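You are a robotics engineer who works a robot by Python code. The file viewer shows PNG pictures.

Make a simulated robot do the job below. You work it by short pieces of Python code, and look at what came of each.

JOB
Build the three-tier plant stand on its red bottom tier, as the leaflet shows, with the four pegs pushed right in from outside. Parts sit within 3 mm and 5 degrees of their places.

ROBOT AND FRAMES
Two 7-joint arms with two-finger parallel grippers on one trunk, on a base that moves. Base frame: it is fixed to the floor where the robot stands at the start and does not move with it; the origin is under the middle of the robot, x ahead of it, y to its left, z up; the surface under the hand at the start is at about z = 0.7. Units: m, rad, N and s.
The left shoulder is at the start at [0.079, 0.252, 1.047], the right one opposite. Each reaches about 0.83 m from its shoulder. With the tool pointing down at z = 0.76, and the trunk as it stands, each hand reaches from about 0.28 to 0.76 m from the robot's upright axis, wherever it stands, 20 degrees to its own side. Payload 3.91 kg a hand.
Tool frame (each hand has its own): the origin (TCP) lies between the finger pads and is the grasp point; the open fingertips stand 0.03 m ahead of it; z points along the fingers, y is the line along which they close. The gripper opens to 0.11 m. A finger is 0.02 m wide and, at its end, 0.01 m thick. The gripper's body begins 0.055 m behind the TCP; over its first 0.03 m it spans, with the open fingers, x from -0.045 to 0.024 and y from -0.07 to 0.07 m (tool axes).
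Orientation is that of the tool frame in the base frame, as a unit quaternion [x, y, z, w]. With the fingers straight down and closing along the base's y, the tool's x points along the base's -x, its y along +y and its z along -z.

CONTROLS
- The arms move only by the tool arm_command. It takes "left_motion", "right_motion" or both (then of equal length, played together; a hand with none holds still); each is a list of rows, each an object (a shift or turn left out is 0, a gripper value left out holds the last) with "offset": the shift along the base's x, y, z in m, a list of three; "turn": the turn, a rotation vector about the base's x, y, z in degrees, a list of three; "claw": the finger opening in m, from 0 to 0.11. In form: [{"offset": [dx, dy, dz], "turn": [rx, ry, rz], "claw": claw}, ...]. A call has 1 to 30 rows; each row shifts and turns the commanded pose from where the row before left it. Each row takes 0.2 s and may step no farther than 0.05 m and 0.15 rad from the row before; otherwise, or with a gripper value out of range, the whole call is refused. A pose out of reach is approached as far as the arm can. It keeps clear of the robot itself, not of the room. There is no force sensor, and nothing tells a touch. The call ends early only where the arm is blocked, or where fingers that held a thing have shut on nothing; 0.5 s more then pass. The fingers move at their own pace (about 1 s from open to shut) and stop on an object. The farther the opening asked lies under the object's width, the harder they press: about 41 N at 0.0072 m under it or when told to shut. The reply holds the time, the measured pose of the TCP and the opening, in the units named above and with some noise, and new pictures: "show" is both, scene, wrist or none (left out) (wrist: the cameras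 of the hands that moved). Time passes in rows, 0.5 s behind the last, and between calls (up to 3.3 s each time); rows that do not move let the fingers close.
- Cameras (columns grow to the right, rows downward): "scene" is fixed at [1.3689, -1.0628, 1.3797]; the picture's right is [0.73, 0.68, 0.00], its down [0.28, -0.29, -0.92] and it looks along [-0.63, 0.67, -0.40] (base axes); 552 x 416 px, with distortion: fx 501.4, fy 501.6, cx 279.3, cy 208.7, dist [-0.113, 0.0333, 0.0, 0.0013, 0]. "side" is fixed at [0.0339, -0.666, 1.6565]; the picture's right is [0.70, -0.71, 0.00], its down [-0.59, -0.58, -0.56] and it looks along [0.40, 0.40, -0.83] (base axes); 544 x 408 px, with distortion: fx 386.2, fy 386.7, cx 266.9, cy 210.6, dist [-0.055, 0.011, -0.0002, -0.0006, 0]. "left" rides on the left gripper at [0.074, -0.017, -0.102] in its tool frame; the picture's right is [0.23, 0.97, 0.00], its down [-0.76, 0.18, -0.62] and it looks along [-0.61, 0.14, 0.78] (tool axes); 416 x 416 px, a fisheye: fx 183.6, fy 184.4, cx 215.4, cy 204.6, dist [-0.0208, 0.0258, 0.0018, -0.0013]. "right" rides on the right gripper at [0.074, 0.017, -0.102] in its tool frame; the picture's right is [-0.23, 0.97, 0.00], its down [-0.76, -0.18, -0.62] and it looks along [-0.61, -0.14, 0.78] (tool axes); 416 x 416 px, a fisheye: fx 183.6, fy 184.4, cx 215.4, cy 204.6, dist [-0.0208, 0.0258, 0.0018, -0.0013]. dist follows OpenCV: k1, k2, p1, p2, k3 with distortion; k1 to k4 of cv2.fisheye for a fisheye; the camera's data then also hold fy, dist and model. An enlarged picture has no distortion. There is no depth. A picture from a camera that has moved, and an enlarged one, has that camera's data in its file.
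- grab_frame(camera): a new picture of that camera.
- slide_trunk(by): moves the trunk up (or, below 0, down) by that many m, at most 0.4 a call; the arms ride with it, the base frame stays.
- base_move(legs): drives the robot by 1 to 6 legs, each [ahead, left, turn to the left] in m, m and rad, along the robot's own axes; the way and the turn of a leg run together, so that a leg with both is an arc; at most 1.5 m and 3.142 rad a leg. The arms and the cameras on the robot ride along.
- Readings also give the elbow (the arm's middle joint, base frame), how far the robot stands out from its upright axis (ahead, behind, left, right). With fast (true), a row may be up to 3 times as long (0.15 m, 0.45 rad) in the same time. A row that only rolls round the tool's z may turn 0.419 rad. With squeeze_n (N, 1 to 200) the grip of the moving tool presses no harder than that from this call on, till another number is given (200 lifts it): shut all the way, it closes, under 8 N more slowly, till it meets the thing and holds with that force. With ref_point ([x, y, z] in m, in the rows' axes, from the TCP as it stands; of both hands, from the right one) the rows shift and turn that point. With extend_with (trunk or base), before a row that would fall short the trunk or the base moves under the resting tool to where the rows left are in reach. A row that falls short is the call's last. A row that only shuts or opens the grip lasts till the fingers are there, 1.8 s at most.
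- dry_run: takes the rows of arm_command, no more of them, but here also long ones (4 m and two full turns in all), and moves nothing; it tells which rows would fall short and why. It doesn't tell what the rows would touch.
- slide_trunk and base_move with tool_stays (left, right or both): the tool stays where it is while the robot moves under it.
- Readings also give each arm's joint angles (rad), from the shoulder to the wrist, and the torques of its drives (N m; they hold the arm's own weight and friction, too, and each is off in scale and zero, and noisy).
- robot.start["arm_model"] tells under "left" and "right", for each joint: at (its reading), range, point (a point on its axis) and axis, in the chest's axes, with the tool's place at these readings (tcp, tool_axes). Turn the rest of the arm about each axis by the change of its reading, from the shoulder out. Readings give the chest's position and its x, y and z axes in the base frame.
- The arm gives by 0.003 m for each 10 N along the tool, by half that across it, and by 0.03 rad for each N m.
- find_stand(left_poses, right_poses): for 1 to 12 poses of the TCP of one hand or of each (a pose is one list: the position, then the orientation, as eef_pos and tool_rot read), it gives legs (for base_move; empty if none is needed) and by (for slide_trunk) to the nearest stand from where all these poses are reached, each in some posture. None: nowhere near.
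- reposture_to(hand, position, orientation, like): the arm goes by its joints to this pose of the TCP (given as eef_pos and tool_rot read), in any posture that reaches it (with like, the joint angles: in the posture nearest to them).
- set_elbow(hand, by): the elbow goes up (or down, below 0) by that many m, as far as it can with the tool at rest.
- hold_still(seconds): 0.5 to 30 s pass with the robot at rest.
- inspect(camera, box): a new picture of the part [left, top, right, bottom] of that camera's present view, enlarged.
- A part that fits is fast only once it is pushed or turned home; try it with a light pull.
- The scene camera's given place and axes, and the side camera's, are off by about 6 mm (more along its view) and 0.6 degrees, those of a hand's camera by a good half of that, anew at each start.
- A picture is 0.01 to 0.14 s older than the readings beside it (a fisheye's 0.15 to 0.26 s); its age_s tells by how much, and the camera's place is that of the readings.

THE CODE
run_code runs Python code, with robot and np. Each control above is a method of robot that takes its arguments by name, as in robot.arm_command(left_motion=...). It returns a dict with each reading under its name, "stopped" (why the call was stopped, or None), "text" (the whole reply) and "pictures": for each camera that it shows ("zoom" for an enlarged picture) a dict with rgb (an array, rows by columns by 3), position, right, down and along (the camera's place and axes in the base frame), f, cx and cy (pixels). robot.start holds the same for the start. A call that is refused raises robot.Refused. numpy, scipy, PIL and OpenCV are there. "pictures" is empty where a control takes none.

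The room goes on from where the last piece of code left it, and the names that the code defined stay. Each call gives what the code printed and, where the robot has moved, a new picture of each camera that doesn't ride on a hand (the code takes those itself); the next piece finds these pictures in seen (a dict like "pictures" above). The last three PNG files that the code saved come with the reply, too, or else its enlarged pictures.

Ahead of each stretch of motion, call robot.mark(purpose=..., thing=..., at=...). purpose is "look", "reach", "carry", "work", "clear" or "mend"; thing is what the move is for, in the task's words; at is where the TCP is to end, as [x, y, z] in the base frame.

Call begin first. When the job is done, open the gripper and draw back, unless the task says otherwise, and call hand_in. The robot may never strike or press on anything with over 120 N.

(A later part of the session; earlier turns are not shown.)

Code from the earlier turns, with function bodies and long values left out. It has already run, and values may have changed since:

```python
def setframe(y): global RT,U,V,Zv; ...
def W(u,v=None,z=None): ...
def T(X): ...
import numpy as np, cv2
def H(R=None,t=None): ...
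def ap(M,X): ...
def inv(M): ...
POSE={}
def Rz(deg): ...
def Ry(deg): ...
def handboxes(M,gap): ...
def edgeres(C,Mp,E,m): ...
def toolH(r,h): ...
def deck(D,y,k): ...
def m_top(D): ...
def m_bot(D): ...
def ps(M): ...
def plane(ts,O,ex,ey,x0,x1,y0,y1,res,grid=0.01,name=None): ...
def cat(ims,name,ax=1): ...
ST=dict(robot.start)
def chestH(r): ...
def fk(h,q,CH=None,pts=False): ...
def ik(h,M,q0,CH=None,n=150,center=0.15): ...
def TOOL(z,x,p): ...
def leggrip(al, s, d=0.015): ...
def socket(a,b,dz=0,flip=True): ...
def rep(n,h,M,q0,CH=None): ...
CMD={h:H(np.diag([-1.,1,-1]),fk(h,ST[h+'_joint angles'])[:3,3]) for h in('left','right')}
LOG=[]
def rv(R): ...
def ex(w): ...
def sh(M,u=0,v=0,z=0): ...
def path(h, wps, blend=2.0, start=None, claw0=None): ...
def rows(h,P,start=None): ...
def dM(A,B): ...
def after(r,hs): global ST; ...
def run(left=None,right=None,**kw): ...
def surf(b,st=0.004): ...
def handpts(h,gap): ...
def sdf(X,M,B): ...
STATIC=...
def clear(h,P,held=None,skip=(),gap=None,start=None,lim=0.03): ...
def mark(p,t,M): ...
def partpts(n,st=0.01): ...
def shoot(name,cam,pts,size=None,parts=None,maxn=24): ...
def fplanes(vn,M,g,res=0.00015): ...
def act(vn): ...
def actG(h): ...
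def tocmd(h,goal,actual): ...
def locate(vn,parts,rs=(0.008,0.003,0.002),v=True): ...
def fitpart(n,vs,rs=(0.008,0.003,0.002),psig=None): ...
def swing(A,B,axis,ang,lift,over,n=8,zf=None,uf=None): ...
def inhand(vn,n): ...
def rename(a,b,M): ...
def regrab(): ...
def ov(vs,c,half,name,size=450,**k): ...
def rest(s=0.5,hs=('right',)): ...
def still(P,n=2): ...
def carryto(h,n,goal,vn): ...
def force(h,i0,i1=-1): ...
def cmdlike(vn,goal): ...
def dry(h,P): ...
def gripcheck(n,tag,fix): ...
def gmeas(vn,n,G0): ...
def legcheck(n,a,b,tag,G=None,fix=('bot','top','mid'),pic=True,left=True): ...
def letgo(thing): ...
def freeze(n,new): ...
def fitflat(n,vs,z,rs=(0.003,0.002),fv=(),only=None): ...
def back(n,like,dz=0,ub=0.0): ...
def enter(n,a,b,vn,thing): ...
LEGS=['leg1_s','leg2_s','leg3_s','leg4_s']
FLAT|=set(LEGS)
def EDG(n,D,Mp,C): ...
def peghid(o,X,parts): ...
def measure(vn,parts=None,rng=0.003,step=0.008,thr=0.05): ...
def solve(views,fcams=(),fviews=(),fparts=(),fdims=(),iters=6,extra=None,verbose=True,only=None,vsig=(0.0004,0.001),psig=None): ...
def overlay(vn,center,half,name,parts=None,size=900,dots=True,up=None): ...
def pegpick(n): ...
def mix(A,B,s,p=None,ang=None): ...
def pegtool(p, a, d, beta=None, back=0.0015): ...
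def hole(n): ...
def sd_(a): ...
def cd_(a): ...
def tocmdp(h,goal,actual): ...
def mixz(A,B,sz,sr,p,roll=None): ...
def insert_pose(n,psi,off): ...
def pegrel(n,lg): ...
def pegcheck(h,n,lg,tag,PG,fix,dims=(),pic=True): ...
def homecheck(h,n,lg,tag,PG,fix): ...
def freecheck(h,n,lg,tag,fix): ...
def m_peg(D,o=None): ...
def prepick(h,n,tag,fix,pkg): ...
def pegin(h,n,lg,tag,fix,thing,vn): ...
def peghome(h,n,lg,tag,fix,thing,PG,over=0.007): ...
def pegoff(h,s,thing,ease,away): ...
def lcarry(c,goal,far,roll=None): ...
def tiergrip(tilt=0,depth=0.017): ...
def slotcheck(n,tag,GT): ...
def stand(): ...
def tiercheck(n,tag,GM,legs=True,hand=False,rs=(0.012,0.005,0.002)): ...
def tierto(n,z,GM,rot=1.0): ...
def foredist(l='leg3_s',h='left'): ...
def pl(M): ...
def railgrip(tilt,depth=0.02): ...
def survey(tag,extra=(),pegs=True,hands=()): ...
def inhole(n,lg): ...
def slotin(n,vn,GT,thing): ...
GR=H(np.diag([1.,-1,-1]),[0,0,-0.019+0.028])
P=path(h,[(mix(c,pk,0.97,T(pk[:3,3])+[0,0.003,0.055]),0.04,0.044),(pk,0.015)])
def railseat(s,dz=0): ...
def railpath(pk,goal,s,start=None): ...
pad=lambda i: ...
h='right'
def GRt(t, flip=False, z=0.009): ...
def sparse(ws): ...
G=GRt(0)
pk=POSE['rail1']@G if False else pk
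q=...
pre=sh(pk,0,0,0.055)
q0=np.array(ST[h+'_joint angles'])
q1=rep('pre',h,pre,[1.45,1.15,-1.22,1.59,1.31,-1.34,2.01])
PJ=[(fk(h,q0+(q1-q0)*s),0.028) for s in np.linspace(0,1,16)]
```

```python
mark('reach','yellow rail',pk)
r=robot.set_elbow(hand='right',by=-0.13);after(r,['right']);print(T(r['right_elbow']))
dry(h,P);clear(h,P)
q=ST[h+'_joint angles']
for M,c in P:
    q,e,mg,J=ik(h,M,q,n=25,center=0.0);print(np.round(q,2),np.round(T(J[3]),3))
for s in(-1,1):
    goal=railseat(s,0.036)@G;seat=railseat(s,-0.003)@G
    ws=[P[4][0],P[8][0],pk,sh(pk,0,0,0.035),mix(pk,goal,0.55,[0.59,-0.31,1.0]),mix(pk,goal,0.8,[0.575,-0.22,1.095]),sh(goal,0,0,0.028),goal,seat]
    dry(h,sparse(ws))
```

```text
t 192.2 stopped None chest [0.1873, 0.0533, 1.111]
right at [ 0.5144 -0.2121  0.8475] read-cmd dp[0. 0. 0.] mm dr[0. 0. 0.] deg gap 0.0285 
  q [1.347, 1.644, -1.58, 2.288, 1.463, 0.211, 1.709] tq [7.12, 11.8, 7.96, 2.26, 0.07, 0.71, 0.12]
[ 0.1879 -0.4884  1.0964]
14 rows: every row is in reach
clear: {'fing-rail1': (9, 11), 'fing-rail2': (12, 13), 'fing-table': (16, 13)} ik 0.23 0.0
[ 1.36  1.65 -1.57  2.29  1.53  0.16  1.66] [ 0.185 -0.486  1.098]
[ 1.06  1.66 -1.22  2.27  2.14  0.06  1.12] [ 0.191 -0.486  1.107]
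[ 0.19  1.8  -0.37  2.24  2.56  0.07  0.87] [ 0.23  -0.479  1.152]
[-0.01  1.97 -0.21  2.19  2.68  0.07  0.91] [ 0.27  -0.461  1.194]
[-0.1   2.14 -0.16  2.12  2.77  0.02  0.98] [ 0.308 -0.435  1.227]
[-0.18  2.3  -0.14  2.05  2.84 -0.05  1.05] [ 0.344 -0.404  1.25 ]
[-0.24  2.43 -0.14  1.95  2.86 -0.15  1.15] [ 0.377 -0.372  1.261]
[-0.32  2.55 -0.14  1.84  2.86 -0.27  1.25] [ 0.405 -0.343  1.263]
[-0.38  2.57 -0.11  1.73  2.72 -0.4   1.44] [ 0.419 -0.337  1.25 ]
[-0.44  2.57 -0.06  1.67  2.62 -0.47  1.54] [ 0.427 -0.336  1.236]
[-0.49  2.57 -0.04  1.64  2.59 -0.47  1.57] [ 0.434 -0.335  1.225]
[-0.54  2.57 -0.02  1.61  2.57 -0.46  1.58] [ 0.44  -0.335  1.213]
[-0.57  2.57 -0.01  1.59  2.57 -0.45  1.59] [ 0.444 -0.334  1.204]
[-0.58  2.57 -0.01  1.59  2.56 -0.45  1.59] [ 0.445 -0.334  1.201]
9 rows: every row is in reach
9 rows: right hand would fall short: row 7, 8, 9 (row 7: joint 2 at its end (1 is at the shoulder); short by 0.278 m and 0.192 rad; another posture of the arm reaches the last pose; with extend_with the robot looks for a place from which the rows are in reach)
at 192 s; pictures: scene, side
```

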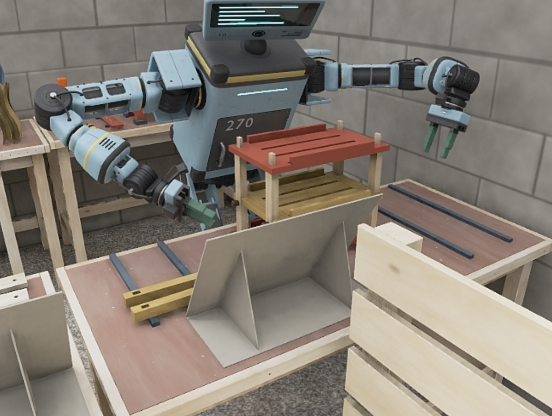

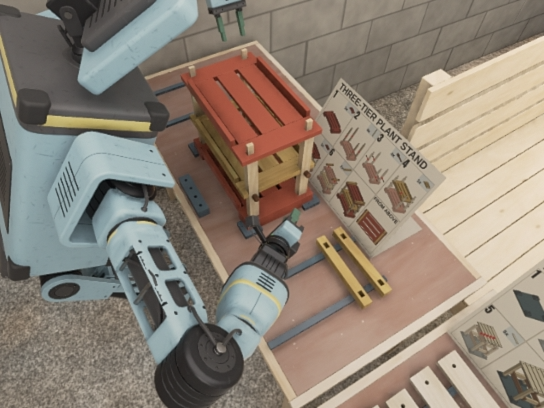

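```python
print(r['text'][:300])
q0=np.array(ST[h+'_joint angles'])
D0=CMD[h]@inv(fk(h,q0))
def jl(q0,q1,s,M1):
    M=fk(h,q0+(q1-q0)*s);A=fk(h,q0);B=fk(h,q1)
    return H(ex(rv(CMD[h][:3,:3]@A[:3,:3].T)*(1-s))@M[:3,:3],M[:3,3]+(CMD[h][:3,3]-A[:3,3])*(1-s))
pre=sh(pk,0,0,0.055);q1=rep('pre',h,pre,[1.45,1.15,-1.22,1.59,1.31,-1.34,2.01])
for lift in(0,0.02,0.04):
    ss=[0.2,0.4,0.6,0.8]
    ws=[sh(jl(q0,q1,s,pre),0,0,lift*np.sin(np.pi*s**1.5)) for s in ss]+[pre]
    print('lift',lift,[np.round(T(w[:3,3]),3) for w in ws])
    P=path(h,[(w,0.04,0.028+0.016*(i+1)/5) for i,w in enumerate(ws)]+[(pk,0.016,0.044)],blend=2)
    clear(h,P)
    q=q0
    for M,c in P:q,e,mg,J=ik(h,M,q,n=25,center=0.0)
    print(np.round(q,2))
    goal=railseat(1,0.036)@G;seat=railseat(1,-0.003)@G
    dry(h,P+sparse([sh(pk,0,0,0.035),mix(pk,goal,0.55,[0.59,-0.31,1.0]),mix(pk,goal,0.8,[0.575,-0.22,1.095]),sh(goal,0,0,0.028),goal,seat]))
```

```text
time_s: 192.2
left_eef_pos: [0.7773, 0.236, 0.9782]
left_tool_rot: [-0.597, 0.78, -0.114, -0.15]
left_finger_gap: 0.0546
left_joint angles: [2.145, 0.958, -1.496, 1.403, -1.218, 1.529, -1.107]
left_joint torques: [17.89, -0.83, 7.51, -0.72, 0.25, -0.29, 0.33]
left_elbow: [0.5412, 0.4782, 1.1147]
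rig
pre err 0.0000 margin 0.59 [ 1.62  1.21 -1.3   1.66  1.39 -1.42  2.03] elb [ 0.32 -0.45  1.04] wr [ 0.6  -0.35  0.99]
lift 0 [array([ 0.54 , -0.23 ,  0.809]), array([ 0.565, -0.258,  0.784]), array([ 0.585, -0.29 ,  0.774]), array([ 0.598, -0.322,  0.78 ]), array([ 0.602, -0.35 ,  0.801])]
clear: {'fing-rail1': (9, 11), 'fing-rail2': (12, 13), 'fing-table': (16, 13)} ik 0.24 0.0
[ 1.61  1.17 -1.44  1.59  1.38 -1.27  2.02]
20 rows: right hand would fall short: row 18, 19, 20 (row 18: the arm would meet the robot's body; short by 0.022 m and 0.017 rad; another posture of the arm reaches the last pose; with extend_with the robot looks for a place from which the rows are in reach)
lift 0.02 [array([ 0.54 , -0.23 ,  0.815]), array([ 0.565, -0.258,  0.798]), array([ 0.585, -0.29 ,  0.794]), array([ 0.598, -0.322,  0.796]), array([ 0.602, -0.35 ,  0.801])]
clear: {'fing-rail1': (9, 11), 'fing-rail2': (12, 13), 'fing-table': (16, 13)} ik 0.24 0.0001
[ 1.6   1.16 -1.42  1.59  1.37 -1.28  2.02]
20 rows: right hand would fall short: row 18, 19, 20 (row 18: the arm would meet the robot's body; short by 0.022 m and 0.017 rad; another posture of the arm reaches the last pose; with extend_with the robot looks for a place from which the rows are in reach)
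lift 0.04 [array([ 0.54, -0.23,  0.82]), array([ 0.565, -0.258,  0.813]), array([ 0.585, -0.29 ,  0.814]), array([ 0.598, -0.322,  0.811]), array([ 0.602, -0.35 ,  0.801])]
clear: {'fing-rail1': (9, 11), 'fing-rail2': (12, 13), 'fing-table': (16, 13)} ik 0.24 0.0001
[ 1.61  1.16 -1.43  1.59  1.37 -1.27  2.02]
20 rows: right hand would fall short: row 18, 19, 20 (row 18: the arm would meet the robot's body; short by 0.022 m and 0.017 rad; another posture of the arm reaches the last pose; with extend_with the robot looks for a place from which the rows are in reach)
at 192 s; pictures: scene, side
```

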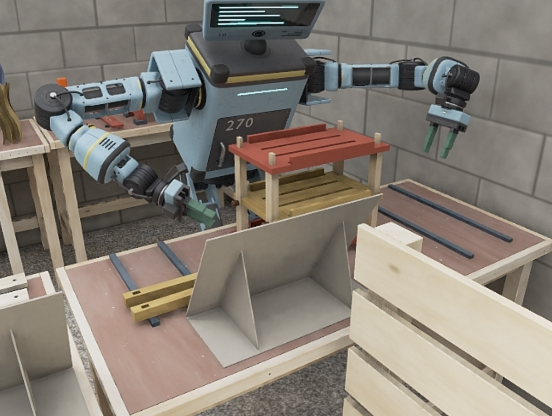

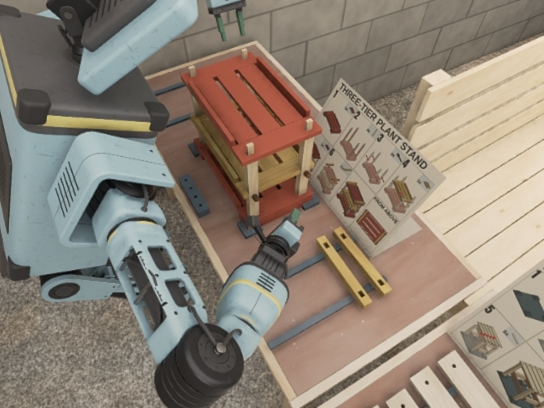

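```python
lift=0.025
ws=[sh(jl(q0,q1,s,pre),0,0,lift*np.sin(np.pi*s**1.5)) for s in ss]+[pre]
P=path(h,[(w,0.04,0.028+0.016*(i+1)/5) for i,w in enumerate(ws)]+[(pk,0.016,0.044)],blend=2)
for t in(-25,-15,0,15,25,35):
  for off in(0,0.03,-0.03):
    Gx=H(np.eye(3),[off,0,0])@GRt(t);pk2=POSE['rail2']@Gx
    goal=railseat(1,0.036)@Gx;seat=railseat(1,-0.003)@Gx
    print('t',t,'off',off,end=' ')
    dry(h,P+sparse([pk2,sh(pk2,0,0,0.035),mix(pk2,goal,0.55,[0.59,-0.31,1.0]),mix(pk2,goal,0.8,[0.575,-0.22,1.095]),sh(goal,0,-0.02,0.02),goal,seat,sh(seat,0,0.01,0)]))
```

```text
t -25 off 0 22 rows: right hand would fall short: row 19, 20, 21, 22 (row 19: the arm would meet the robot's body; short by 0.038 m and 0.035 rad; no clear posture reaches the last pose from here; it does with the base 0.071 m ahead and 0.071 to the left; it does with the tool turned by [0.227, -0.07, -0.105] rad about the base axes; with extend_with the robot looks for a place from which the rows are in reach)
t -25 off 0.03 22 rows: right hand would fall short: row 19, 20, 21, 22 (row 19: the arm would meet the robot's body; short by 0.024 m and 0.017 rad; no clear posture reaches the last pose from here; it does with the base 0.071 m ahead and 0.071 to the left; it does with the tool turned by [0.227, -0.07, -0.105] rad about the base axes; with extend_with the robot looks for a place from which the rows are in reach)
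t -25 off -0.03 22 rows: right hand would fall short: row 19, 20, 21, 22 (row 19: the arm would meet the robot's body; short by 0.056 m and 0.035 rad; no clear posture reaches the last pose from here; it does with the base 0.071 m ahead and 0.071 to the left; it does with the tool turned by [0.454, -0.122, -0.227] rad about the base axes; with extend_with the robot looks for a place from which the rows are in reach)
t -15 off 0 22 rows: right hand would fall short: row 19, 20, 21, 22 (row 19: the arm would meet the robot's body; short by 0.022 m and 0.017 rad; no clear posture reaches the last pose from here; it does with the base 0.071 m ahead and 0.071 to the left; it does with the tool turned by [0.244, -0.07, -0.07] rad about the base axes; with extend_with the robot looks for a place from which the rows are in reach)
t -15 off 0.03 22 rows: right hand would fall short: row 19, 20, 21, 22 (row 19: the arm would meet the robot's body; short by 0.011 m and 0.0 rad; the last pose is in reach with the trunk moved by 0.1 m; with extend_with the robot looks for a place from which the rows are in reach)
t -15 off -0.03 22 rows: right hand would fall short: row 19, 20, 21, 22 (row 19: the arm would meet the robot's body; short by 0.037 m and 0.017 rad; no clear posture reaches the last pose from here; it does with the base 0.071 m ahead and 0.071 to the left; it does with the tool turned by [0.244, -0.07, -0.07] rad about the base axes; with extend_with the robot looks for a place from which the rows are in reach)
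t 0 off 0 22 rows: right hand would fall short: row 20, 21, 22 (row 20: the arm would meet the robot's body; short by 0.029 m and 0.0 rad; the last pose is in reach with the trunk moved by 0.05 m; with extend_with the robot looks for a place from which the rows are in reach)
t 0 off 0.03 22 rows: right hand would fall short: row 20, 22 (row 20: the arm would meet the robot's body; short by 0.019 m and 0.0 rad; the last pose is in reach with the trunk moved by 0.05 m; with extend_with the robot looks for a place from which the rows are in reach)
t 0 off -0.03 22 rows: right hand would fall short: row 19, 20, 21, 22 (row 19: the arm would meet the robot's body; short by 0.013 m and 0.0 rad; the last pose is in reach with the trunk moved by 0.1 m; with extend_with the robot looks for a place from which the rows are in reach)
t 15 off 0 22 rows: right hand would fall short: row 20, 22 (row 20: the arm would meet the robot's body; short by 0.01 m and 0.0 rad; the last pose is in reach with the trunk moved by 0.05 m; with extend_with the robot looks for a place from which the rows are in reach)
t 15 off 0.03 22 rows: right hand would fall short: row 20, 21, 22 (row 20: the arm would meet the robot's body; short by 0.014 m and 0.0 rad; the last pose is in reach with the trunk moved by 0.05 m; with extend_with the robot looks for a place from which the rows are in reach)
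t 15 off -0.03 22 rows: right hand would fall short: row 20, 22 (row 20: the arm would meet the robot's body; short by 0.019 m and 0.0 rad; the last pose is in reach with the trunk moved by 0.05 m; with extend_with the robot looks for a place from which the rows are in reach)
t 25 off 0 22 rows: right hand would fall short: row 20, 22 (row 20: the arm would meet the robot's body; short by 0.01 m and 0.0 rad; another posture of the arm reaches the last pose; with extend_with the robot looks for a place from which the rows are in reach)
t 25 off 0.03 22 rows: right hand would fall short: row 20, 21, 22 (row 20: the arm would meet the robot's body; short by 0.015 m and 0.0 rad; the last pose is in reach with the trunk moved by 0.05 m; with extend_with the robot looks for a place from which the rows are in reach)
t 25 off -0.03 22 rows: every row is in reach
t 35 off 0 22 rows: right hand would fall short: row 20, 21, 22 (row 20: the arm would meet the robot's body; short by 0.014 m and 0.0 rad; the last pose is in reach with the trunk moved by 0.05 m; with extend_with the robot looks for a place from which the rows are in reach)
t 35 off 0.03 22 rows: right hand would fall short: row 20, 21, 22 (row 20: the arm would meet the robot's body; short by 0.022 m and 0.0 rad; the last pose is in reach with the trunk moved by 0.05 m; with extend_with the robot looks for a place from which the rows are in reach)
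t 35 off -0.03 22 rows: every row is in reach
at 192 s; pictures: scene, side
```

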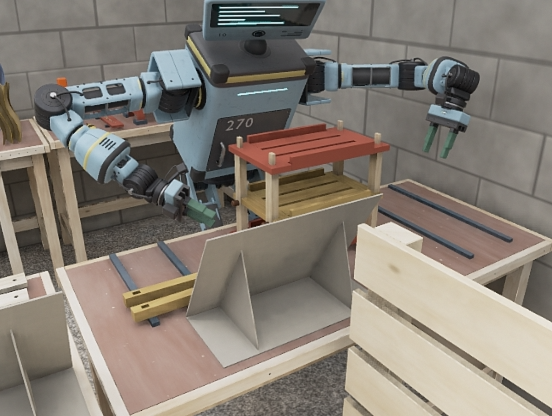

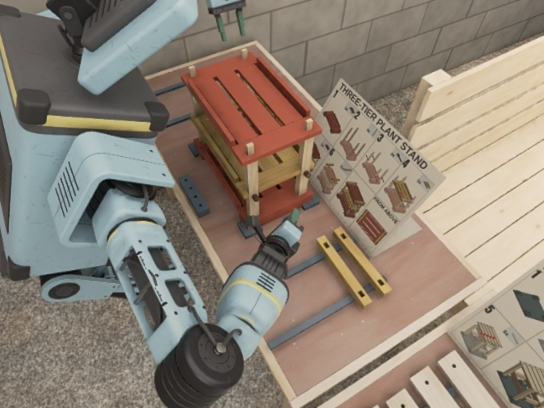

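```python
assert dry(h,P)
mark('reach','yellow rail',pk)
r=run(right=still(P,1))
shoot('R70','right',['rail1','rail2']+LEGS+['bot'],size=80);shoot('S70','side',['rail1','rail2']);shoot('C70','scene',['rail1','rail2'])
locate('R70',['rail1','rail2']+LEGS+['bot'],rs=(0.012,0.006,0.003,0.002))
print('hand vs ideal grip',dM(act('R70'),POSE['rail1']@GR))
print('act-cmd',dM(act('R70'),CMD[h]))
ov(['R70','S70'],POSE['rail1'][:3,3],0.12,'a.png',size=600)
```

```text
14 rows: every row is in reach
t 195.6 stopped None chest [0.1873, 0.0533, 1.111]
right at [ 0.6027 -0.3503  0.7461] read-cmd dp[ 0.2 -0.4  0.3] mm dr[ 0.45 -0.02  0.05] deg gap 0.0432 
  q [1.569, 1.162, -1.379, 1.585, 1.367, -1.283, 2.016] tq [17.55, 8.31, 10.77, 1.13, 0.04, 0.09, 0.04]
R70 [-0.1  0.4 -0.3 -0.4 -0.9 -2.2] +- [0.4 0.4 0.3 3.5 2.9 2.6]
{'R70': (90, 90, 0.57)}
hand vs ideal grip dp[-0.1  0.1 -0.4] mm dr[ 0.42 -0.04  0.01] deg
act-cmd dp[-0.2 -0.   0.5] mm dr[0.36 0.04 0.01] deg
at 196 s; pictures: scene, side, a.png
```

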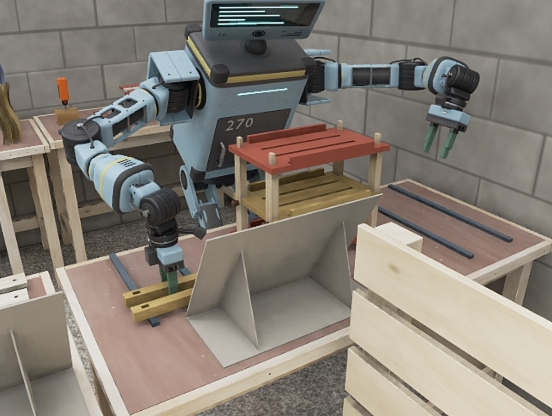

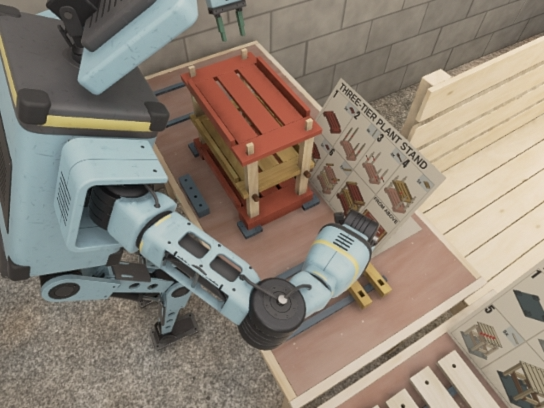

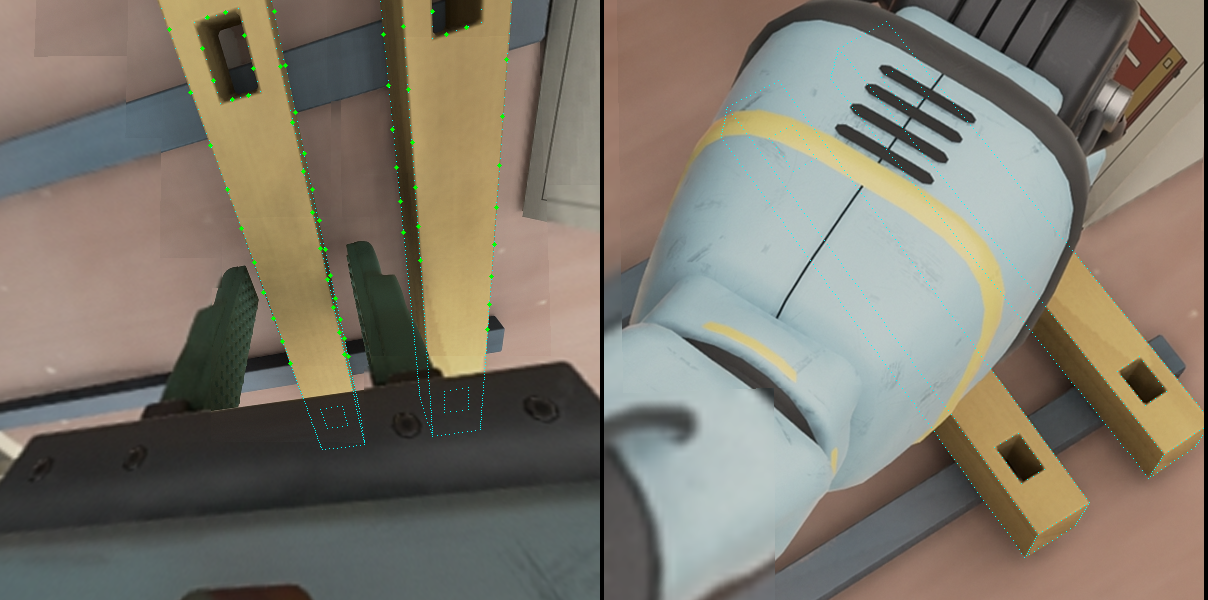

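```python
G1=inv(POSE['rail1'])@act('R70')
goal=railseat(-1,0.035)@G1
Pc=still(railpath(pk,goal,-1),2)
assert dry(h,Pc)
clear(h,Pc,held=('rail',inv(G1)),skip=['rail1'],gap=0.026,lim=0.05)
for M,c in Pc:print(ps(M))
```

```text
21 rows: every row is in reach
clear: {'held-leg1_s': (10, 18), 'held-leg2_s': (10, 18), 'held-table': (14, 0), 'fing-table': (18, 0), 'fing-rail2': (21, 0), 'held-top_x': (30, 18), 'held-rail2': (31, 0), 'fing-top_x': (40, 18)} ik 0.13 0.0
T[ 0.6025 -0.3499  0.7504] rot[179.92  -0.05  88.95]
T[ 0.6024 -0.3496  0.7649] rot[179.93  -0.06  89.4 ]
T[ 0.6016 -0.347   0.7915] rot[179.94  -0.06  92.59]
T[ 0.6    -0.342   0.8241] rot[179.96  -0.08  98.85]
T[ 0.598  -0.3357  0.859 ] rot[179.98  -0.11 106.82]
T[ 0.596  -0.3293  0.8939] rot[180.    -0.14 114.79]
T[ 0.5941 -0.323   0.9288] rot[-179.99   -0.18  122.77]
T[ 0.592  -0.3163  0.9636] rot[-179.98   -0.21  130.74]
T[ 0.5892 -0.3032  0.9974] rot[-179.98   -0.25  138.57]
T[ 0.5852 -0.2812  1.0298] rot[-179.98   -0.28  146.2 ]
T[ 0.5804 -0.2521  1.0607] rot[-179.98   -0.31  153.66]
T[ 0.5754 -0.2203  1.0832] rot[-179.99   -0.34  160.59]
T[ 0.5704 -0.1851  1.0933] rot[180.    -0.37 166.75]
T[ 0.5653 -0.1473  1.0933] rot[179.99  -0.39 172.28]
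T[ 0.561  -0.1144  1.091 ] rot[179.98  -0.41 176.93]
T[ 0.5586 -0.0947  1.0847] rot[179.97  -0.42 179.5 ]
T[ 0.5581 -0.088   1.0755] rot[ 179.97   -0.42 -179.95]
T[ 0.5581 -0.086   1.0692] rot[ 179.97   -0.42 -179.95]
T[ 0.5581 -0.0853  1.0671] rot[ 179.97   -0.42 -179.95]
T[ 0.5581 -0.0853  1.0671] rot[ 179.97   -0.42 -179.95]
T[ 0.5581 -0.0853  1.0671] rot[ 179.97   -0.42 -179.95]
at 196 s; pictures: scene, side
```

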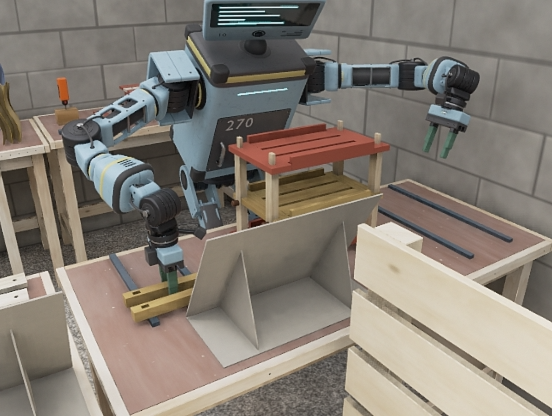

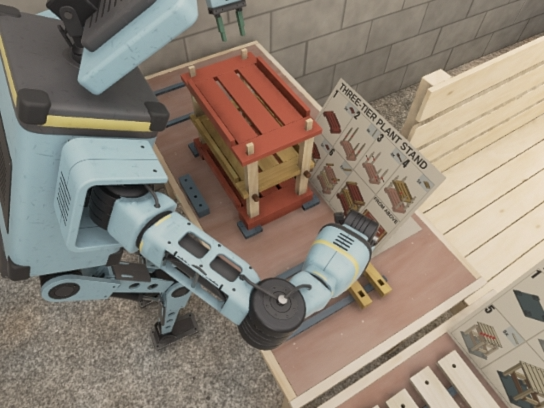

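```python
r=run(right=[(CMD[h],0.0)],squeeze_n=200)
print(r['right_finger_gap'])
assert 0.021<r['right_finger_gap']<0.028
mark('carry','yellow rail',railseat(-1)@G1)
r=run(right=Pc)
rename('rail1','rail1_h',actG(h)@inv(G1));FLAT.discard('rail1_h')
RL=['leg1_s','leg2_s']
tops=np.array([ap(POSE[n],[0,0,0.30]) for n in LEGS])
shoot('R71','right',['rail1_h','top_x',tops]+RL,size=70);shoot('S71','side',['rail1_h',tops,'top_x']);shoot('C71','scene',['rail1_h',tops,'top_x'])
locate('R71',LEGS+['top_x','rail2'],rs=(0.012,0.006,0.003,0.002))
POSE['rail1_h']=act('R71')@inv(G1);print('by grip',dM(POSE['rail1_h'],railseat(-1)))
fitpart('rail1_h',['R71','S71','C71'],rs=(0.006,0.003,0.002))
print('fit',dM(POSE['rail1_h'],railseat(-1)))
ov(['R71','S71','C71'],POSE['rail1_h'][:3,3]-[0,0,0.02],0.13,'a.png',size=560)
```

```text
t 196.2 stopped None chest [0.1873, 0.0533, 1.111]
right at [ 0.6026 -0.3502  0.7461] read-cmd dp[ 0.2 -0.3  0.3] mm dr[0.04 0.01 0.05] deg gap 0.025 
  q [1.571, 1.161, -1.381, 1.585, 1.361, -1.288, 2.019] tq [18.3, 7.9, 10.99, 0.83, 0.1, -0.04, 0.18]
0.025
t 200.6 stopped None chest [0.1869, 0.0531, 1.1128]
right at [ 0.558  -0.0853  1.0675] read-cmd dp[-0.1  0.   0.4] mm dr[-0.09  0.04 -0.12] deg gap 0.025 
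  q [2.416, 0.749, -1.489, 1.934, 1.916, -1.768, 1.229] tq [22.13, -0.83, 11.05, -1.39, 0.14, -0.01, 0.14]
R71 [-1.5 -0.7  0.7 -2.4  0.9  1.4] +- [0.3 0.4 0.2 1.6 0.7 0.7]
{'R71': (109, 110, 0.38)}
by grip dp[ 0.3 -1.5 33.8] mm dr[-0.08 -0.14 -0.28] deg
rail1_h T[ 0.5583 -0.0867  1.0592] rot[ -1.04  -0.55 179.87] +- [0.1 0.1 0.1 5.1 1.7 1.3]
{'R71': (31, 34, 0.59), 'S71': (41, 42, 0.48), 'C71': (62, 63, 0.53)}
fit dp[ 0.  -1.6 35.8] mm dr[ 1.04  0.55 -0.17] deg
at 201 s; pictures: scene, side, a.png
```

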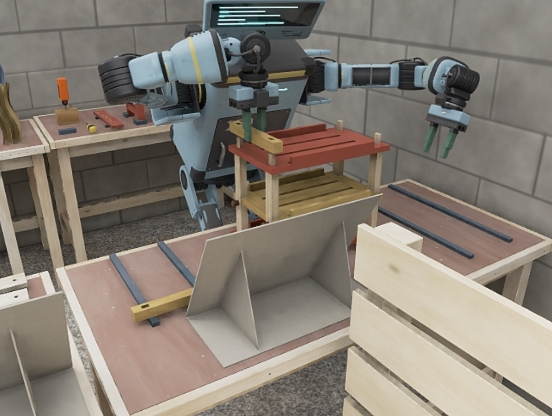

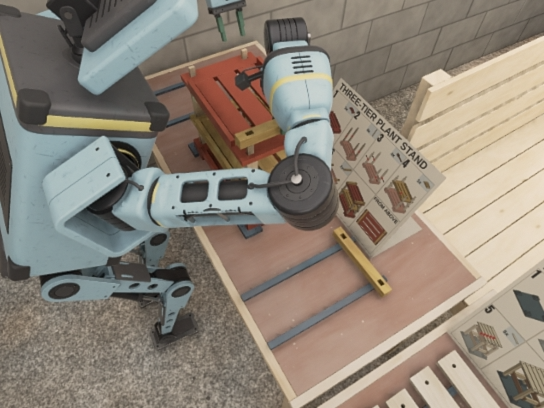

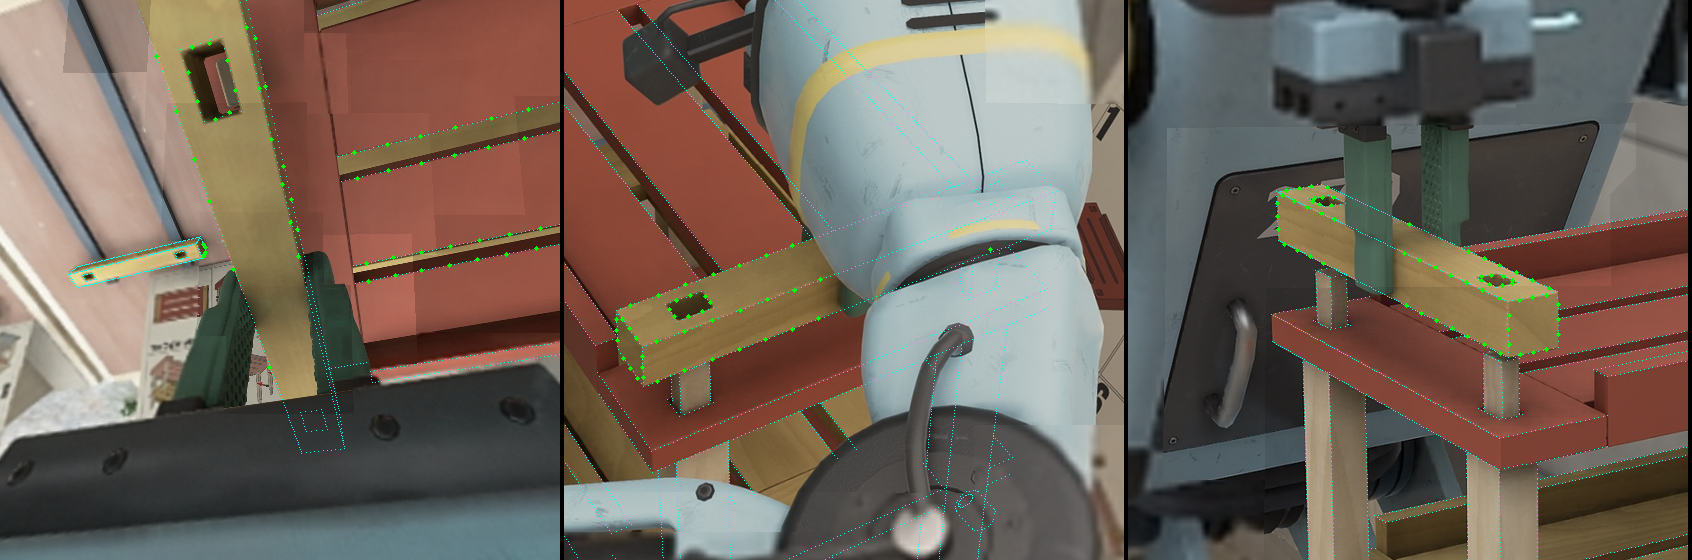

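```python
def holes(n,legs):
    for l in legs:
        p=ap(inv(POSE[n]),ap(POSE[l],[0,0,0.3108]));print('  ',l,'tenon top in hole frame (x,y mm; depth in)',np.round([(p[0]-0.08*np.sign(p[0]))*1000,p[1]*1000,(p[2]+0.026)*1000],1))
holes('rail1_h',RL)
A=POSE['rail1_h'].copy()
# trust half of the fitted roll, about the rail's centre line
A=A@H(np.eye(3),[0,0,-0.013])@H(ex([np.radians(0.5),0,0]),[0,0,0])@H(np.eye(3),[0,0,0.013])
print(dM(A,railseat(-1)))
def cto(A,goal,vn): return tocmd(h,goal@inv(A)@act(vn),act(vn))
g1=cto(A,railseat(-1,0.031),'R71');g2=cto(A,railseat(-1,0.021),'R71');print(dM(g1,CMD[h]))
Pd=still(path(h,[(g1,0.005),(g2,0.005)],blend=1),1);print(len(Pd))
i0=len(LOG)-1
r=run(right=Pd);print('force',force(h,i0))
rename('rail1_h','rail1_i',railseat(-1,0.021))
shoot('R72','right',['rail1_i','top_x',tops]+RL,size=70);shoot('S72','side',['rail1_i',tops,'top_x']);shoot('C72','scene',['rail1_i',tops,'top_x'])
locate('R72',LEGS+['top_x','rail2'],rs=(0.012,0.006,0.003,0.002))
fitpart('rail1_i',['R72','S72','C72'],rs=(0.008,0.003,0.002))
print('fit',dM(POSE['rail1_i'],railseat(-1)));holes('rail1_i',RL)
ov(['R72','S72','C72'],POSE['rail1_i'][:3,3]-[0,0,0.02],0.13,'a.png',size=560)
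```

```text
leg1_s tenon top in hole frame (x,y mm; depth in) [ -0.3  -0.7 -10.4]
   leg2_s tenon top in hole frame (x,y mm; depth in) [-0.3 -1.2 -9. ]
dp[ 0.  -1.5 35.8] mm dr[ 0.54  0.55 -0.17] deg
dp[-0.1  1.5 -4.8] mm dr[-0.54 -0.55  0.17] deg
6
t 201.9 stopped None chest [0.1869, 0.053, 1.1128]
right at [ 0.5568 -0.0845  1.0521] read-cmd dp[-1.2 -0.7 -0.2] mm dr[ 0.28  0.1  -0.05] deg gap 0.025 
  q [2.393, 0.752, -1.499, 1.965, 1.885, -1.744, 1.239] tq [21.0, -2.14, 10.51, -1.09, 0.33, 0.01, 0.09]
force [-0.9  0.6 -2.3]
R72 [-1.3 -0.1  1.1 -1.9  0.7 -1. ] +- [0.3 0.3 0.2 0.9 0.7 0.7]
{'R72': (113, 113, 0.33)}
rail1_i T[ 0.5567 -0.0847  1.045 ] rot[  -0.77   -0.1  -179.56] +- [0.1 0.1 0.1 5.2 1.7 1.4]
{'R72': (29, 30, 0.44), 'S72': (40, 42, 0.37), 'C72': (54, 61, 0.54)}
fit dp[-1.5  0.4 21.5] mm dr[0.77 0.1  0.4 ] deg
   leg1_s tenon top in hole frame (x,y mm; depth in) [-1.6  0.2  4.5]
   leg2_s tenon top in hole frame (x,y mm; depth in) [-1.6  1.3  4.6]
at 202 s; pictures: scene, side, a.png
```

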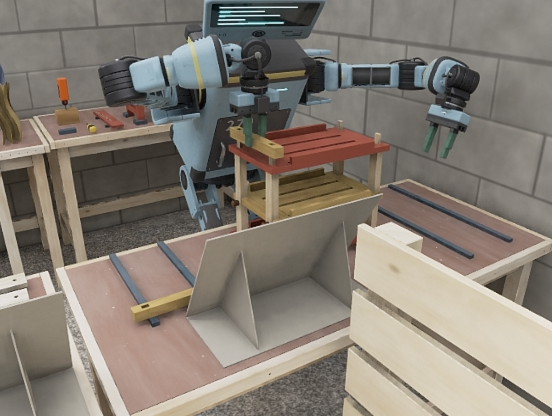

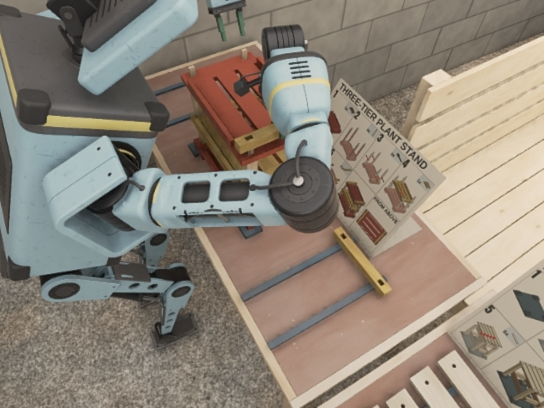

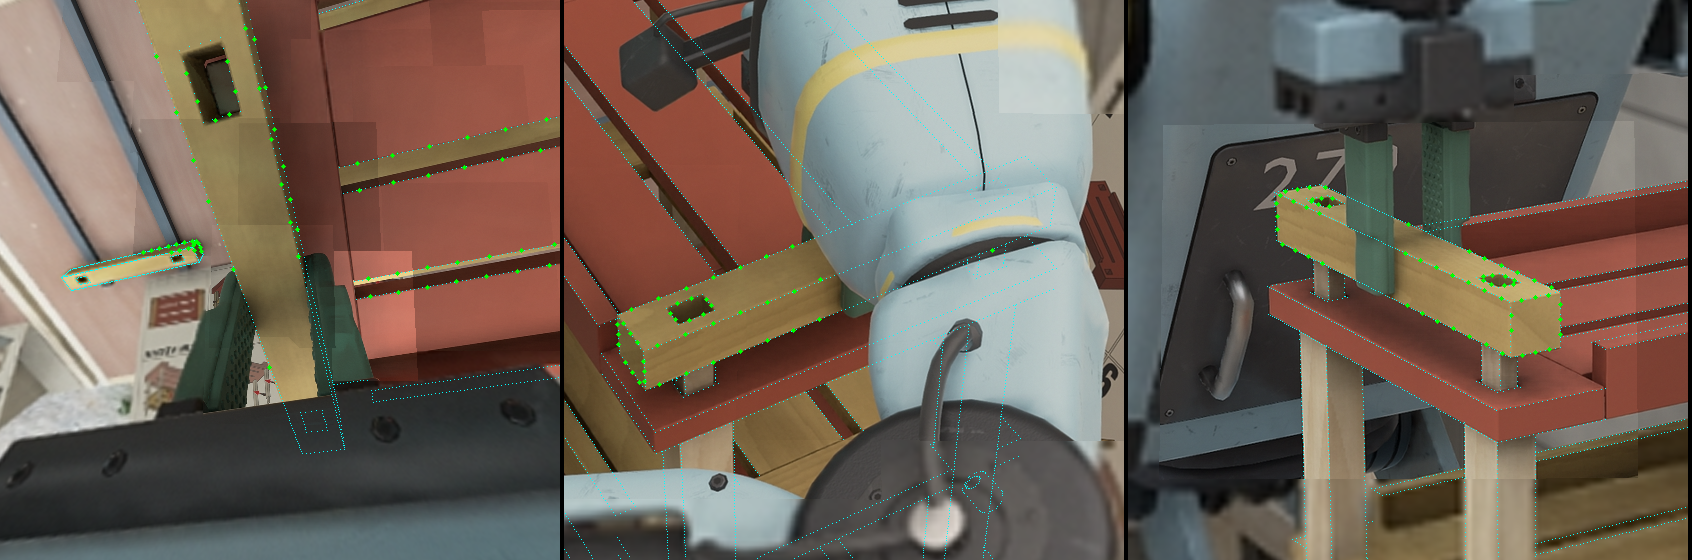

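```python
c0=CMD[h].copy()
g1=H(ex(W(0,0,np.radians(-0.25)))@c0[:3,:3],c0[:3,3]+W(0.0013,-0.0004,-0.006));g2=sh(g1,0,0,-0.0155);g3=sh(g2,0,0,-0.006)
Pd=still(path(h,[(g1,0.007),(g2,0.008),(g3,0.004)],blend=1),1);print(len(Pd))
mark('work','yellow rail',g2)
i0=len(LOG)-1
r=run(right=Pd);print('force',force(h,i0))
rename('rail1_i','rail1_p',railseat(-1,0))
shoot('R73','right',['rail1_p','top_x',tops]+RL,size=70);shoot('S73','side',['rail1_p',tops,'top_x']);shoot('C73','scene',['rail1_p',tops,'top_x'])
locate('R73',LEGS+['top_x','rail2'],rs=(0.012,0.006,0.003,0.002))
fitpart('rail1_p',['R73','S73','C73'],rs=(0.008,0.003,0.002))
print('fit',dM(POSE['rail1_p'],railseat(-1)));holes('rail1_p',RL)
ov(['R73','S73','C73'],POSE['rail1_p'][:3,3]-[0,0,0.02],0.13,'a.png',size=560)
```

```text
7
t 203.4 stopped None chest [0.1859, 0.0541, 1.112]
right at [ 0.5576 -0.0852  1.0317] read-cmd dp[-1.7 -1.   6.9] mm dr[ 0.49  0.24 -0.04] deg gap 0.025 
  q [2.358, 0.763, -1.531, 1.986, 1.845, -1.7, 1.243] tq [14.75, -2.12, 5.31, -0.58, -0.12, 0.25, 0.15]
force [  2.7   0.3 -17.2]
R73 [-1.2 -0.9  1.3 -0.4  1.7 -0.8] +- [0.2 0.4 0.2 2.9 1.4 0.9]
{'R73': (83, 83, 0.35)}
rail1_p T[ 0.5576 -0.0847  1.024 ] rot[  -0.9    -0.25 -179.88] +- [0.1 0.1 0.1 5.5 1.9 1.3]
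{'R73': (34, 36, 0.71), 'S73': (37, 40, 0.31), 'C73': (46, 60, 0.81)}
fit dp[-0.6  0.5  0.5] mm dr[0.9  0.25 0.08] deg
   leg1_s tenon top in hole frame (x,y mm; depth in) [-0.6  0.4 25.3]
   leg2_s tenon top in hole frame (x,y mm; depth in) [-0.6  0.6 25.8]
at 203 s; pictures: scene, side, a.png
```

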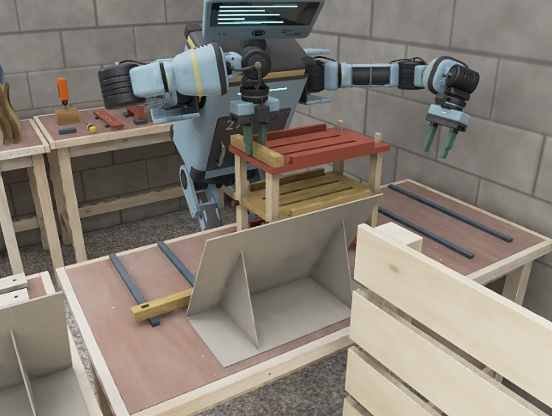

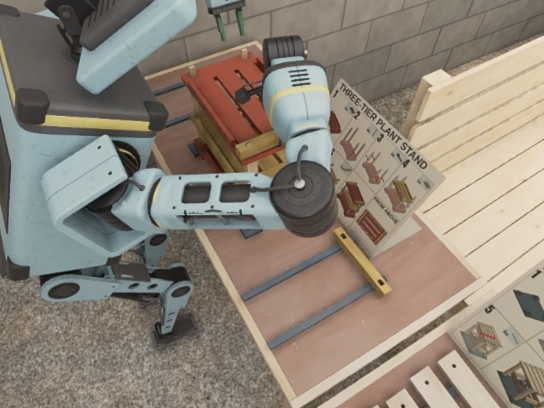

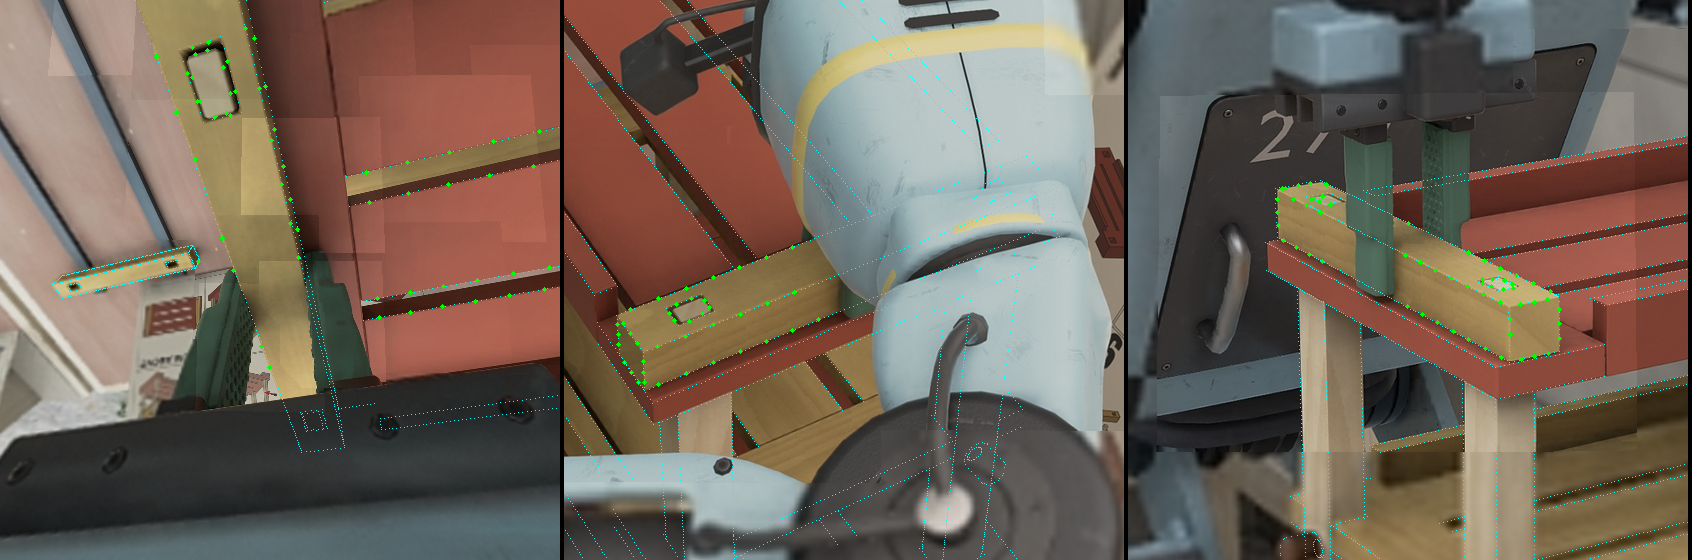

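```python
u0=sh(CMD[h],-0.0005,-0.0005,0.006)
pk2=cmdlike('R70',POSE['rail2']@GR);pk2=H((POSE['rail2']@GR)[:3,:3],pk2[:3,3]);print(ps(pk2))
Pr=path(h,[(sh(u0,0,0,0.06),0.025,0.044),(mix(u0,pk2,0.3,[0.59,-0.24,1.085]),0.045,0.042),(mix(u0,pk2,0.6,[0.63,-0.32,0.97]),0.045,0.04),(sh(pk2,-0.002,0,0.06),0.045,0.04),(pk2,0.016,0.04)],blend=2.5,start=u0,claw0=0.044)
print(len(Pr));dry(h,[(u0,0.044)]+Pr);clear(h,Pr,start=u0,lim=0.04)
for M,c in Pr:print(ps(M),round(c,3))
print({k:(ps(v[0]),v[1]) for k,v in STATIC.items()})
ov(['R70'],W(0.69,-0.3,0.72),0.12,'a.png',size=700,dots=False)
```

```text
T[ 0.6626 -0.3501  0.7463] rot[180.     0.    90.95]
20
21 rows: every row is in reach
clear: {'fing-top_x': (5, 0), 'fing-rail2': (7, 17), 'fing-rail1_p': (9, 0), 'fing-leaflet': (13, 19), 'fing-table': (16, 19), 'body-leaflet': (21, 19)} ik 0.15 0.0
T[ 0.5588 -0.0847  1.0357] rot[-179.5     0.13  179.97] 0.044
T[ 0.5588 -0.0847  1.0502] rot[-179.5     0.13  179.97] 0.044
T[ 0.5594 -0.0874  1.0718] rot[-179.5     0.13  179.5 ] 0.044
T[ 0.563  -0.1056  1.0854] rot[-179.52    0.14  176.37] 0.044
T[ 0.5701 -0.1409  1.0887] rot[-179.55    0.16  170.3 ] 0.043
T[ 0.5788 -0.1843  1.0871] rot[-179.6     0.17  162.84] 0.043
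T[ 0.5882 -0.2241  1.0791] rot[-179.65    0.18  155.25] 0.042
T[ 0.5989 -0.2563  1.0579] rot[-179.7     0.18  147.39] 0.042
T[ 0.6109 -0.2818  1.0249] rot[-179.75    0.17  139.31] 0.041
T[ 0.6226 -0.3045  0.9897] rot[-179.8     0.16  131.18] 0.04
T[ 0.6323 -0.3206  0.9534] rot[-179.85    0.14  123.03] 0.04
T[ 0.6401 -0.3299  0.9162] rot[-179.9     0.11  114.85] 0.04
T[ 0.6471 -0.3368  0.8786] rot[-179.94    0.08  106.67] 0.04
T[ 0.654  -0.3436  0.8415] rot[-179.97    0.04   98.68] 0.04
T[ 0.6588 -0.3482  0.8111] rot[-179.99    0.01   93.23] 0.04
T[ 0.6611 -0.3501  0.7894] rot[-180.      0.     91.01] 0.04
T[ 0.6617 -0.3501  0.7735] rot[180.     0.    90.95] 0.04
T[ 0.6622 -0.3501  0.7587] rot[180.     0.    90.95] 0.04
T[ 0.6625 -0.3501  0.7494] rot[180.     0.    90.95] 0.04
T[ 0.6626 -0.3501  0.7463] rot[180.     0.    90.95] 0.04
{'table': ('T[0. 0. 0.] rot[0. 0. 0.]', [(0.32, 0.93, -0.53, 0.72, 0.6, 0.7)]), 'leaflet': ('T[ 0.7   -0.     0.702] rot[-0.  29.6 -0. ]', [(0, 0.004, -0.355, 0.068, 0, 0.307)]), 'holder': ('T[0. 0. 0.] rot[0. 0. 0.]', [(0.346, 0.383, 0.003, 0.154, 0.7, 0.7303)])}
at 203 s; pictures: scene, side, a.png
```

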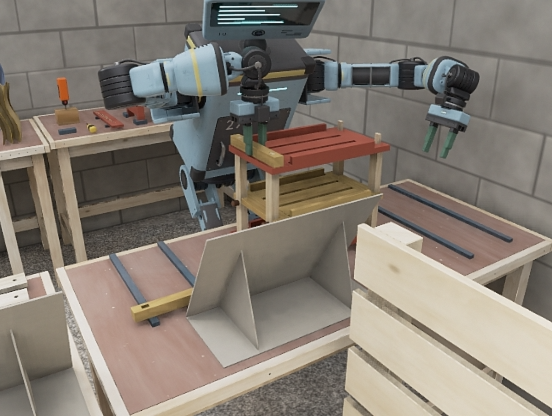

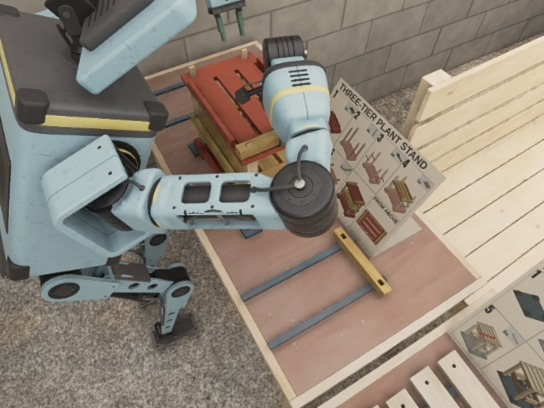

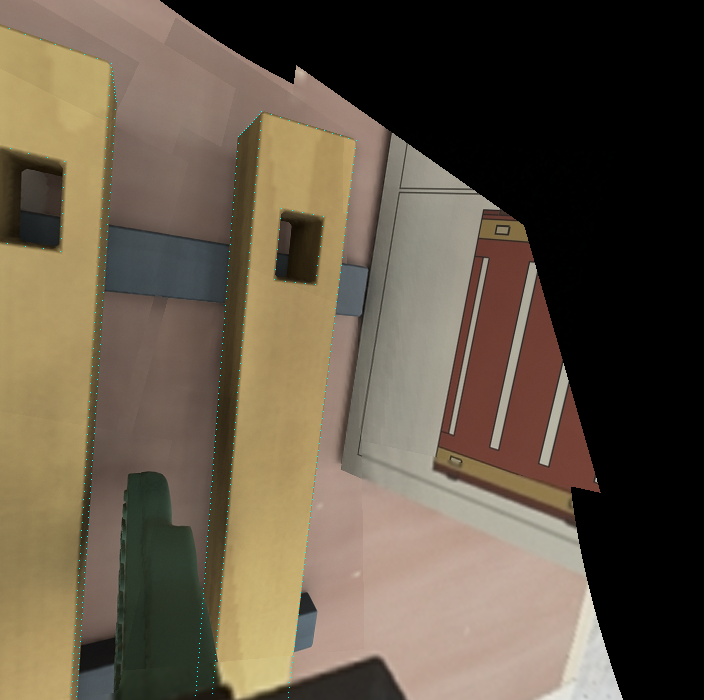

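```python
mark('clear','yellow rail',u0)
r=run(right=[(sh(u0,0,0,-0.002),0.0),(u0,0.044),(u0,0.044)])
assert r['right_finger_gap']>0.04
mark('reach','second yellow rail',pk2)
r=run(right=still(Pr,1))
shoot('R74','right',['rail2']+LEGS+['bot'],size=80);shoot('S74','side',['rail1_p','top_x',tops]);shoot('C74','scene',['rail1_p','top_x',tops,'rail2'])
locate('R74',['rail2']+LEGS+['bot'],rs=(0.012,0.006,0.003,0.002))
print('hand vs ideal grip',dM(act('R74'),POSE['rail2']@GR))
print('act-cmd',dM(act('R74'),CMD[h]))
ov(['R74','C74'],POSE['rail2'][:3,3],0.12,'a.png',size=600)
ov(['S74','C74'],POSE['rail1_p'][:3,3],0.14,'b.png',size=600,dots=False)
```

```text
t 204.4 stopped None chest [0.185, 0.0539, 1.113]
right at [ 0.5588 -0.0832  1.03  ] read-cmd dp[-0.1  1.5 -0.8] mm dr[ 0.    0.41 -0.16] deg gap 0.0441 
  q [2.358, 0.759, -1.532, 1.986, 1.845, -1.705, 1.244] tq [21.8, -2.05, 10.75, -1.05, 0.14, -0.1, 0.08]
t 208.9 stopped None chest [0.1875, 0.0531, 1.111]
right at [ 0.6605 -0.3502  0.7485] read-cmd dp[-2.1 -0.1  2.2] mm dr[ 0.16  0.02 -0.07] deg gap 0.0411 
  q [1.888, 0.993, -1.78, 1.319, 1.559, -1.178, 1.892] tq [23.03, 4.15, 9.86, 0.25, 0.08, -0.06, 0.13]
R74 [-0.6 -0.1  2.1 -1.6 -3.2 -4.3] +- [0.5 0.6 0.5 4.4 3.2 2.8]
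{'R74': (49, 49, 0.47)}
hand vs ideal grip dp[-2.2 -0.3 -1.3] mm dr[ 0.08  0.32 -0.14] deg
act-cmd dp[-2.4 -0.4 -0.7] mm dr[ 0.08  0.32 -0.14] deg
at 209 s; pictures: scene, side, a.png, b.png
```

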